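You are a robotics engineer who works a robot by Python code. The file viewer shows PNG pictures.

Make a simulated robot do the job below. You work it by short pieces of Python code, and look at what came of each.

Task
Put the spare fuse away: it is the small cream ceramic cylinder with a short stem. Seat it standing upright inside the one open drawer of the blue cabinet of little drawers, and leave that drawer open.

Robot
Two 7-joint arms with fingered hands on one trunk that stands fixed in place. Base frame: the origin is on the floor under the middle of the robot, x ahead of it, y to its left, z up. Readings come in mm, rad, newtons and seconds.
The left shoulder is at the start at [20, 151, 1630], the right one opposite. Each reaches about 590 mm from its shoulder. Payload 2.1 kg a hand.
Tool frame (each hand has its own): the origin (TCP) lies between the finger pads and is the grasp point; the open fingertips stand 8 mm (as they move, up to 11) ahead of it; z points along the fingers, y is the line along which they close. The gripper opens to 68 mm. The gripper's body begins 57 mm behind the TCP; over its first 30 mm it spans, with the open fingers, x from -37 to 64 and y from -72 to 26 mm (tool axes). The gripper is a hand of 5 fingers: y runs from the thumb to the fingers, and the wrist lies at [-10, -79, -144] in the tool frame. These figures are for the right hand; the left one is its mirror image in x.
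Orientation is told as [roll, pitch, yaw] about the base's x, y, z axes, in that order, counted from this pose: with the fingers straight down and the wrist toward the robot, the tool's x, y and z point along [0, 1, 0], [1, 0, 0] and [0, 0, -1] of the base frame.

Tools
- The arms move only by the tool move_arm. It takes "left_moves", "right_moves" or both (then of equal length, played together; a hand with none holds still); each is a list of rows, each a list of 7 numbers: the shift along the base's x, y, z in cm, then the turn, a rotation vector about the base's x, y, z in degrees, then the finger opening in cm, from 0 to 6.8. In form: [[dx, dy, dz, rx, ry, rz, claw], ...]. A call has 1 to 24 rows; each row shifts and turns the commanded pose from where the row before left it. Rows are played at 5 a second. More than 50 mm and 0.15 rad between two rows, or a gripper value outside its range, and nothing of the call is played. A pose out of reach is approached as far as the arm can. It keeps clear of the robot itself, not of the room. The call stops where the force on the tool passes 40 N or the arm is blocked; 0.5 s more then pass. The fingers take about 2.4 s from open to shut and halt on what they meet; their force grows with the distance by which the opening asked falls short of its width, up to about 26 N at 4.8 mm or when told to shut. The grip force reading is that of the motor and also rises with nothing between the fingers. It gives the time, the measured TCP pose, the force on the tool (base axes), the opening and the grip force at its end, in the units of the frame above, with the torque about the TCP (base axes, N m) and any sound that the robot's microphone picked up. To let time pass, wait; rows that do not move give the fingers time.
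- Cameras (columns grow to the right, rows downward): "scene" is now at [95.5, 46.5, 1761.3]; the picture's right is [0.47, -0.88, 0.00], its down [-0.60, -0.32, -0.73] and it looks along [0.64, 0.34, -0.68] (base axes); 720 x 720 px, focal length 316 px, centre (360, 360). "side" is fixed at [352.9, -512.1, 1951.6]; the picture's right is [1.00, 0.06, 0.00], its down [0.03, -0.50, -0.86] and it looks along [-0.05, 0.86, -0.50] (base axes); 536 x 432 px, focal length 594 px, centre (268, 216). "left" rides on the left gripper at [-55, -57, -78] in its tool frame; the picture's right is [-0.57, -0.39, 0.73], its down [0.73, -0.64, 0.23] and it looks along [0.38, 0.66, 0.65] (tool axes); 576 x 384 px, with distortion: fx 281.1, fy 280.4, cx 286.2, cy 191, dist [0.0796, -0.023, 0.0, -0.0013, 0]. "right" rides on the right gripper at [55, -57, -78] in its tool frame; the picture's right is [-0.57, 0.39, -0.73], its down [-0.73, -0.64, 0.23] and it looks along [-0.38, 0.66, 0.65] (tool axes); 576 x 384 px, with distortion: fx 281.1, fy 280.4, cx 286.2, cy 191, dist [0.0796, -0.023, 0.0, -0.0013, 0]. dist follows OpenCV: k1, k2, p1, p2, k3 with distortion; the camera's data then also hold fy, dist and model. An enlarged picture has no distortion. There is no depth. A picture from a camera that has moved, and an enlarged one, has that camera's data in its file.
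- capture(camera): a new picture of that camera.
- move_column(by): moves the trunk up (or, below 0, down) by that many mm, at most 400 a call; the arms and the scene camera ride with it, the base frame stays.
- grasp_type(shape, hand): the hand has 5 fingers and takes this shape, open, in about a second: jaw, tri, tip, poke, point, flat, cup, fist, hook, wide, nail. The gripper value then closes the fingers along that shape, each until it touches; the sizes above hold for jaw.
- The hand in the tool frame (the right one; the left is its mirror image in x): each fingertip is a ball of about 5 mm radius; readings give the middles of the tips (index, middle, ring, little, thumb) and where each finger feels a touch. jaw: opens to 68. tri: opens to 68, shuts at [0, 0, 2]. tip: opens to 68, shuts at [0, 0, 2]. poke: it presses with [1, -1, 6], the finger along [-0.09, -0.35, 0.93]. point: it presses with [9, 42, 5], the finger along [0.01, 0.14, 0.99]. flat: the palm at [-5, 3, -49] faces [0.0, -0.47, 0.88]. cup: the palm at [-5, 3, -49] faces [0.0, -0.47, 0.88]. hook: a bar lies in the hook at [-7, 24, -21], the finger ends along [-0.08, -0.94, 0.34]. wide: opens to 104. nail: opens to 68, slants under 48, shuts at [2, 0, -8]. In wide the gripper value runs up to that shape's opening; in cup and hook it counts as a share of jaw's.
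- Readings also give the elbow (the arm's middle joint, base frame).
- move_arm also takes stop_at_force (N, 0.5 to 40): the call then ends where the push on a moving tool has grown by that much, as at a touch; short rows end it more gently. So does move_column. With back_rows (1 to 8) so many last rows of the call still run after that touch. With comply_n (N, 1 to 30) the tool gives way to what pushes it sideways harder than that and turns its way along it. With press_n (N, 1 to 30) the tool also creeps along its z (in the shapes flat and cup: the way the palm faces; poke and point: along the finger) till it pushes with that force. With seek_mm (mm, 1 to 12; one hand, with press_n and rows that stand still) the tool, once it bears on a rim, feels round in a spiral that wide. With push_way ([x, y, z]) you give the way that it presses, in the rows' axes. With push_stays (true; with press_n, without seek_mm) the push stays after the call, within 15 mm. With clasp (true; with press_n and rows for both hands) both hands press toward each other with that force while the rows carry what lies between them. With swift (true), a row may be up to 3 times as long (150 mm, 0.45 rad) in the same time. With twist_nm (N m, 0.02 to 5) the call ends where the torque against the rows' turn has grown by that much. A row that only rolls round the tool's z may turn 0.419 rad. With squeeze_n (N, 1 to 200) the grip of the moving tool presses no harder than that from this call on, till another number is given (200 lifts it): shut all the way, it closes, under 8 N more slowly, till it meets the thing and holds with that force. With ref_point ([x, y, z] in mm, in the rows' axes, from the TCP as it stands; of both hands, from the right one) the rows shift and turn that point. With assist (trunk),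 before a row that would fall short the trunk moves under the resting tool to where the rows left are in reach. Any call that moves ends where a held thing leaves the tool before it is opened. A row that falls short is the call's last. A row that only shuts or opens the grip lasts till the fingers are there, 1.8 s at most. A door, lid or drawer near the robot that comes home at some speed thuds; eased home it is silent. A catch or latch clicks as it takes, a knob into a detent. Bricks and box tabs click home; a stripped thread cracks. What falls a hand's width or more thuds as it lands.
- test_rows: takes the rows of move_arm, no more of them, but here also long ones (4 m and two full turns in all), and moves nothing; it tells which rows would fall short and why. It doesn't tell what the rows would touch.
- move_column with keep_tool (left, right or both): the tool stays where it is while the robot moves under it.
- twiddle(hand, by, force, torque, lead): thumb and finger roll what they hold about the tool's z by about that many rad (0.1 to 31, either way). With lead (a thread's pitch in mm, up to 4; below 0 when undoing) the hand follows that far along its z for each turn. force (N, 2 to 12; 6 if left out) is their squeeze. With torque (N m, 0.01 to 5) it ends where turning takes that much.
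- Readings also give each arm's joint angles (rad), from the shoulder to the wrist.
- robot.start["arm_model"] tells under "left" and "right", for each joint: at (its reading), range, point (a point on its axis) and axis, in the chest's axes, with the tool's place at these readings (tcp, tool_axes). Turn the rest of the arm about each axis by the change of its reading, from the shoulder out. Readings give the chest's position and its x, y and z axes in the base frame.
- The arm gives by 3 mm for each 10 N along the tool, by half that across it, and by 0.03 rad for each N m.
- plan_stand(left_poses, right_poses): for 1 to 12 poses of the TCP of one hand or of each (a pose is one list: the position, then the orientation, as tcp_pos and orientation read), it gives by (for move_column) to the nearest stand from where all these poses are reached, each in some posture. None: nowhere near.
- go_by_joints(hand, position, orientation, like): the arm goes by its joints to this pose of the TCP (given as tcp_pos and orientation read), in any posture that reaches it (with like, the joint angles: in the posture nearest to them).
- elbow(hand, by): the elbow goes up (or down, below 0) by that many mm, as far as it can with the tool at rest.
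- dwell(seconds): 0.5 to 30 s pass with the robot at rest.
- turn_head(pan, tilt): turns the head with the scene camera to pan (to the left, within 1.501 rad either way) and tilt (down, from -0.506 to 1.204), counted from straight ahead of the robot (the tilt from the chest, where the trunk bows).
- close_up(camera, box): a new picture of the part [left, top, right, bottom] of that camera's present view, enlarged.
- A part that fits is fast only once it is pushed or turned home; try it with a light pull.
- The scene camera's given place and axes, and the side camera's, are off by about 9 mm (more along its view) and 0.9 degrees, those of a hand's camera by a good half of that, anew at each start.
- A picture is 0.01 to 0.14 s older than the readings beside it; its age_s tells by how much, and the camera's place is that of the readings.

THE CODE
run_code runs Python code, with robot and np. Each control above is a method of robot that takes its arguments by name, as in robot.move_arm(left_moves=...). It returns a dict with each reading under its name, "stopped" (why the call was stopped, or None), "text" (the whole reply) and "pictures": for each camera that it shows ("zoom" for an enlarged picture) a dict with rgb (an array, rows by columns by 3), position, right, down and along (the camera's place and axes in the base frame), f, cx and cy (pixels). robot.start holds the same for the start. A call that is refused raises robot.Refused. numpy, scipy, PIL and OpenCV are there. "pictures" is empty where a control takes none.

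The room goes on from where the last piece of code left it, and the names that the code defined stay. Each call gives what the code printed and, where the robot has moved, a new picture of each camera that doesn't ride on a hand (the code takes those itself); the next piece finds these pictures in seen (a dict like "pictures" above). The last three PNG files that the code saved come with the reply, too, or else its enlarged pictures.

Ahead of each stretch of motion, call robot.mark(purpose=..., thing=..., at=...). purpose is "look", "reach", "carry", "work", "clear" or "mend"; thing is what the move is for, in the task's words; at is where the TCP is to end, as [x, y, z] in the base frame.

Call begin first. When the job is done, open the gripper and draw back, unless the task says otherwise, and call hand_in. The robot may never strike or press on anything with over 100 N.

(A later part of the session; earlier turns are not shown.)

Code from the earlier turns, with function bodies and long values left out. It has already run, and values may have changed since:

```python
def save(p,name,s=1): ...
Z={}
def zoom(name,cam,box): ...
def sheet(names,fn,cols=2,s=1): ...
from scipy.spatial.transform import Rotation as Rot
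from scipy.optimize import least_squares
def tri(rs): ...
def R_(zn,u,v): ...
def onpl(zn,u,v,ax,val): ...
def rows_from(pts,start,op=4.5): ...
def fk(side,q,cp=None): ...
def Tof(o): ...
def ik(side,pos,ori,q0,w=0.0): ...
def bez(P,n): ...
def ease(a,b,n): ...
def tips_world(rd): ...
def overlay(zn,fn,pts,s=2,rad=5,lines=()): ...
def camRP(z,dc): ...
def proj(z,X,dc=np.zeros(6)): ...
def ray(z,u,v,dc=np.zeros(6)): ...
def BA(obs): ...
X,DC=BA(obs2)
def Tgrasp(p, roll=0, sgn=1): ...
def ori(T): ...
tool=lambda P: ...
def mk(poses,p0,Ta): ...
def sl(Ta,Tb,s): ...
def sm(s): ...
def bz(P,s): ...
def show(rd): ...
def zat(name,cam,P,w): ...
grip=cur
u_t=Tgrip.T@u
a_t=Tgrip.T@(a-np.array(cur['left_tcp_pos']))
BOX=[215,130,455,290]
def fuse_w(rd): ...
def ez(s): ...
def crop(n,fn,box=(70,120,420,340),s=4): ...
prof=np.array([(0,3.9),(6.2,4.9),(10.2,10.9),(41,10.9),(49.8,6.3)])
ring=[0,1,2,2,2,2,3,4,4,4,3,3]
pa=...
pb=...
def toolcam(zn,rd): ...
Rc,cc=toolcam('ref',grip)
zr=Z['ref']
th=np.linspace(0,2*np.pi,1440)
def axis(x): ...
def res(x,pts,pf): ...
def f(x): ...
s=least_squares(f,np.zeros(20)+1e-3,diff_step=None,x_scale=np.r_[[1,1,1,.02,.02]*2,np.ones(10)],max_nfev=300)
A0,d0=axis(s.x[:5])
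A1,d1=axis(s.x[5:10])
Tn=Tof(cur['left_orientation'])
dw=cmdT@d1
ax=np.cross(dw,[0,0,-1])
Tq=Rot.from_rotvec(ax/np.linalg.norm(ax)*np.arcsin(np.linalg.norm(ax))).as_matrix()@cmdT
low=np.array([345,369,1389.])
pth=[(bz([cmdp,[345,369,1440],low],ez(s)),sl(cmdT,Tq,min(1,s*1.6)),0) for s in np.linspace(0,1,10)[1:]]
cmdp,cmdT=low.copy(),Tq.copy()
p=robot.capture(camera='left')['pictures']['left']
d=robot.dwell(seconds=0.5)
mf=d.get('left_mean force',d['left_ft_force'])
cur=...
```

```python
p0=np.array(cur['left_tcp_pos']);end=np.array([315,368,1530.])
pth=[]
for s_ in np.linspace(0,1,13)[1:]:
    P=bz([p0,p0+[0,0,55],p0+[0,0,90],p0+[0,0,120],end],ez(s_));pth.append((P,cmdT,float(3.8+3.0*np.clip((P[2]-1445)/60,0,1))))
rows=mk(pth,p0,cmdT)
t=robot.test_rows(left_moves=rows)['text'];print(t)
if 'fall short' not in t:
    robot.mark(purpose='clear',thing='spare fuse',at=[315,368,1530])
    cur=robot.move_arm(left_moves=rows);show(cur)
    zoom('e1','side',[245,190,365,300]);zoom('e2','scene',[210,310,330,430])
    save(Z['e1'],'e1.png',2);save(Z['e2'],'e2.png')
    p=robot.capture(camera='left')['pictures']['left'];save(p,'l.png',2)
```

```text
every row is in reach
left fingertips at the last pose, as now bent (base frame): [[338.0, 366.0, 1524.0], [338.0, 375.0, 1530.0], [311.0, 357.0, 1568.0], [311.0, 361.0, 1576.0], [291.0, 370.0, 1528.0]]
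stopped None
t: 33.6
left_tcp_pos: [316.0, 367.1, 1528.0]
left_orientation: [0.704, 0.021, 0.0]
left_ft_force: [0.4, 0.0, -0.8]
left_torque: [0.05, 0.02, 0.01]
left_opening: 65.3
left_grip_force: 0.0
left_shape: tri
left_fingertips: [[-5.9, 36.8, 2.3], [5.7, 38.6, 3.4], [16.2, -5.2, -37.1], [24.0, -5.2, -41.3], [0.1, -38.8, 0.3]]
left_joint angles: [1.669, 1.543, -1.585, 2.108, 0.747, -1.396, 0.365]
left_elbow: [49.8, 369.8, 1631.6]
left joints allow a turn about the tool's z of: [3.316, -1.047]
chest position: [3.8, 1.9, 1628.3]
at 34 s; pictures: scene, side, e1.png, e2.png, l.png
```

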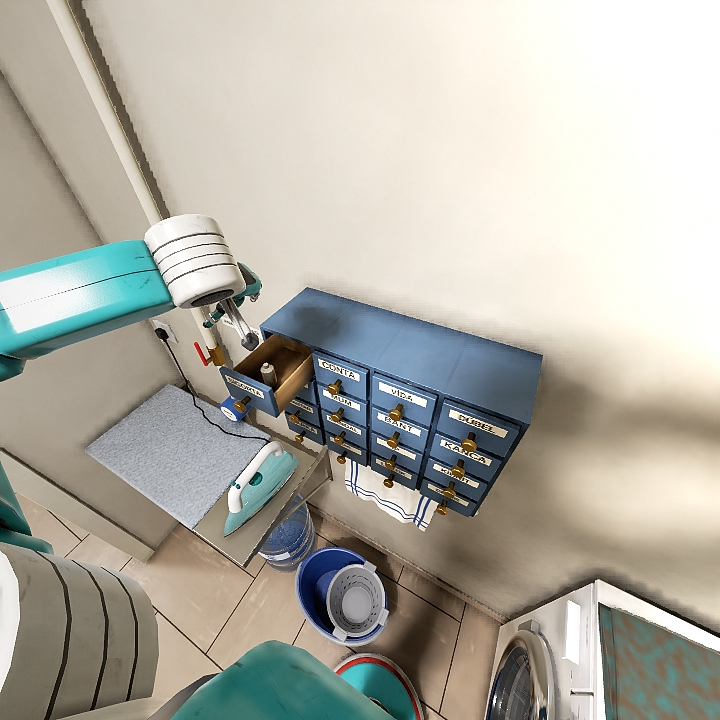

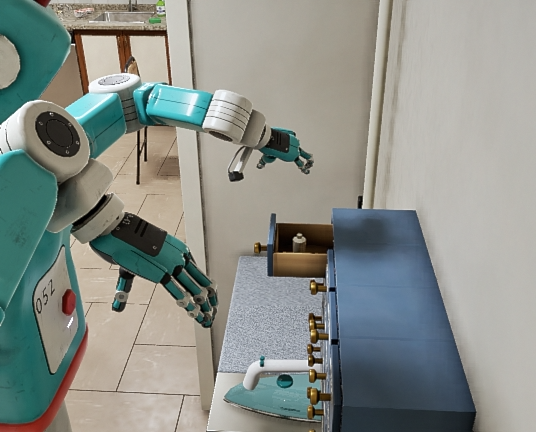

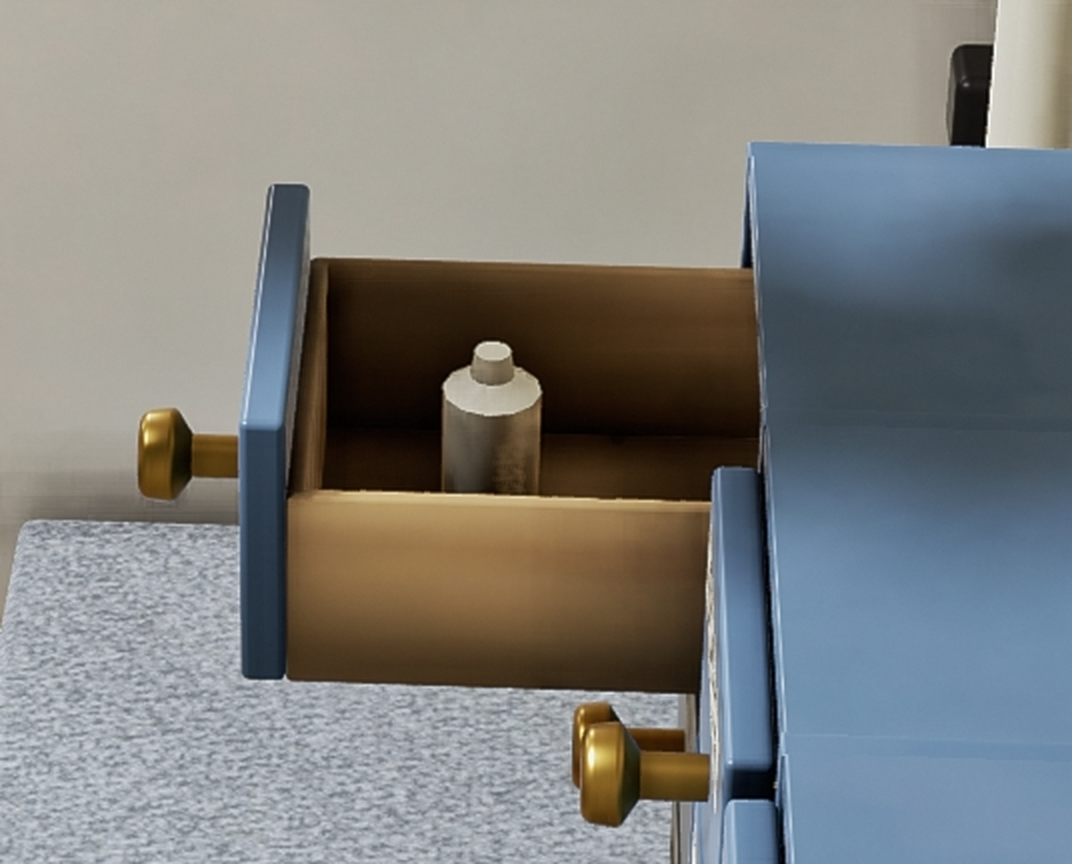

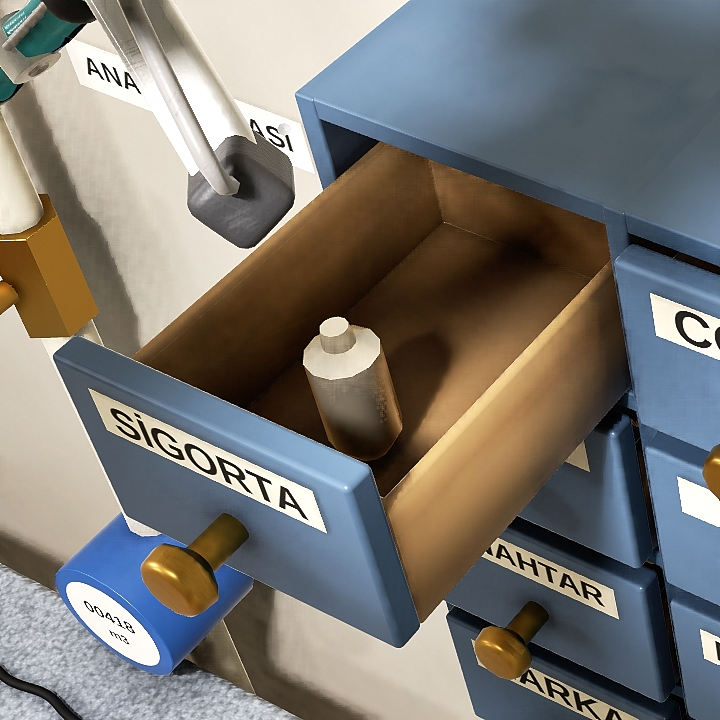

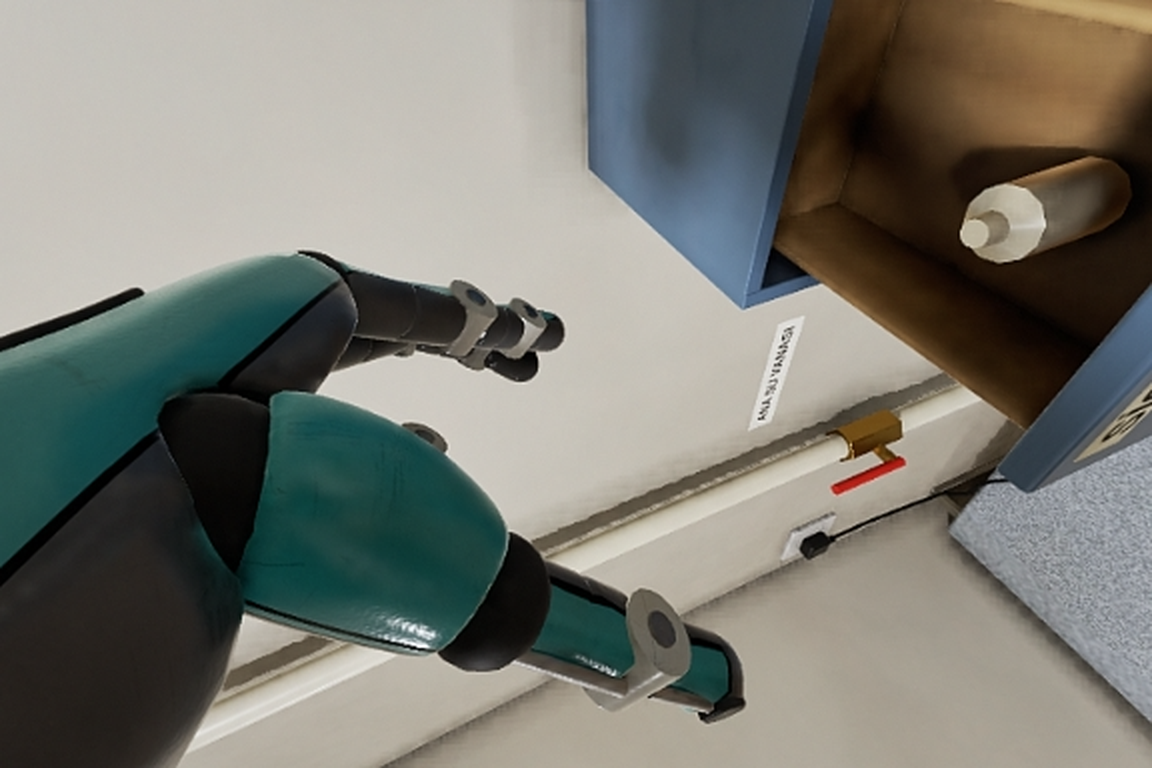

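Request:
hand_in()

```text
Handed in.
```

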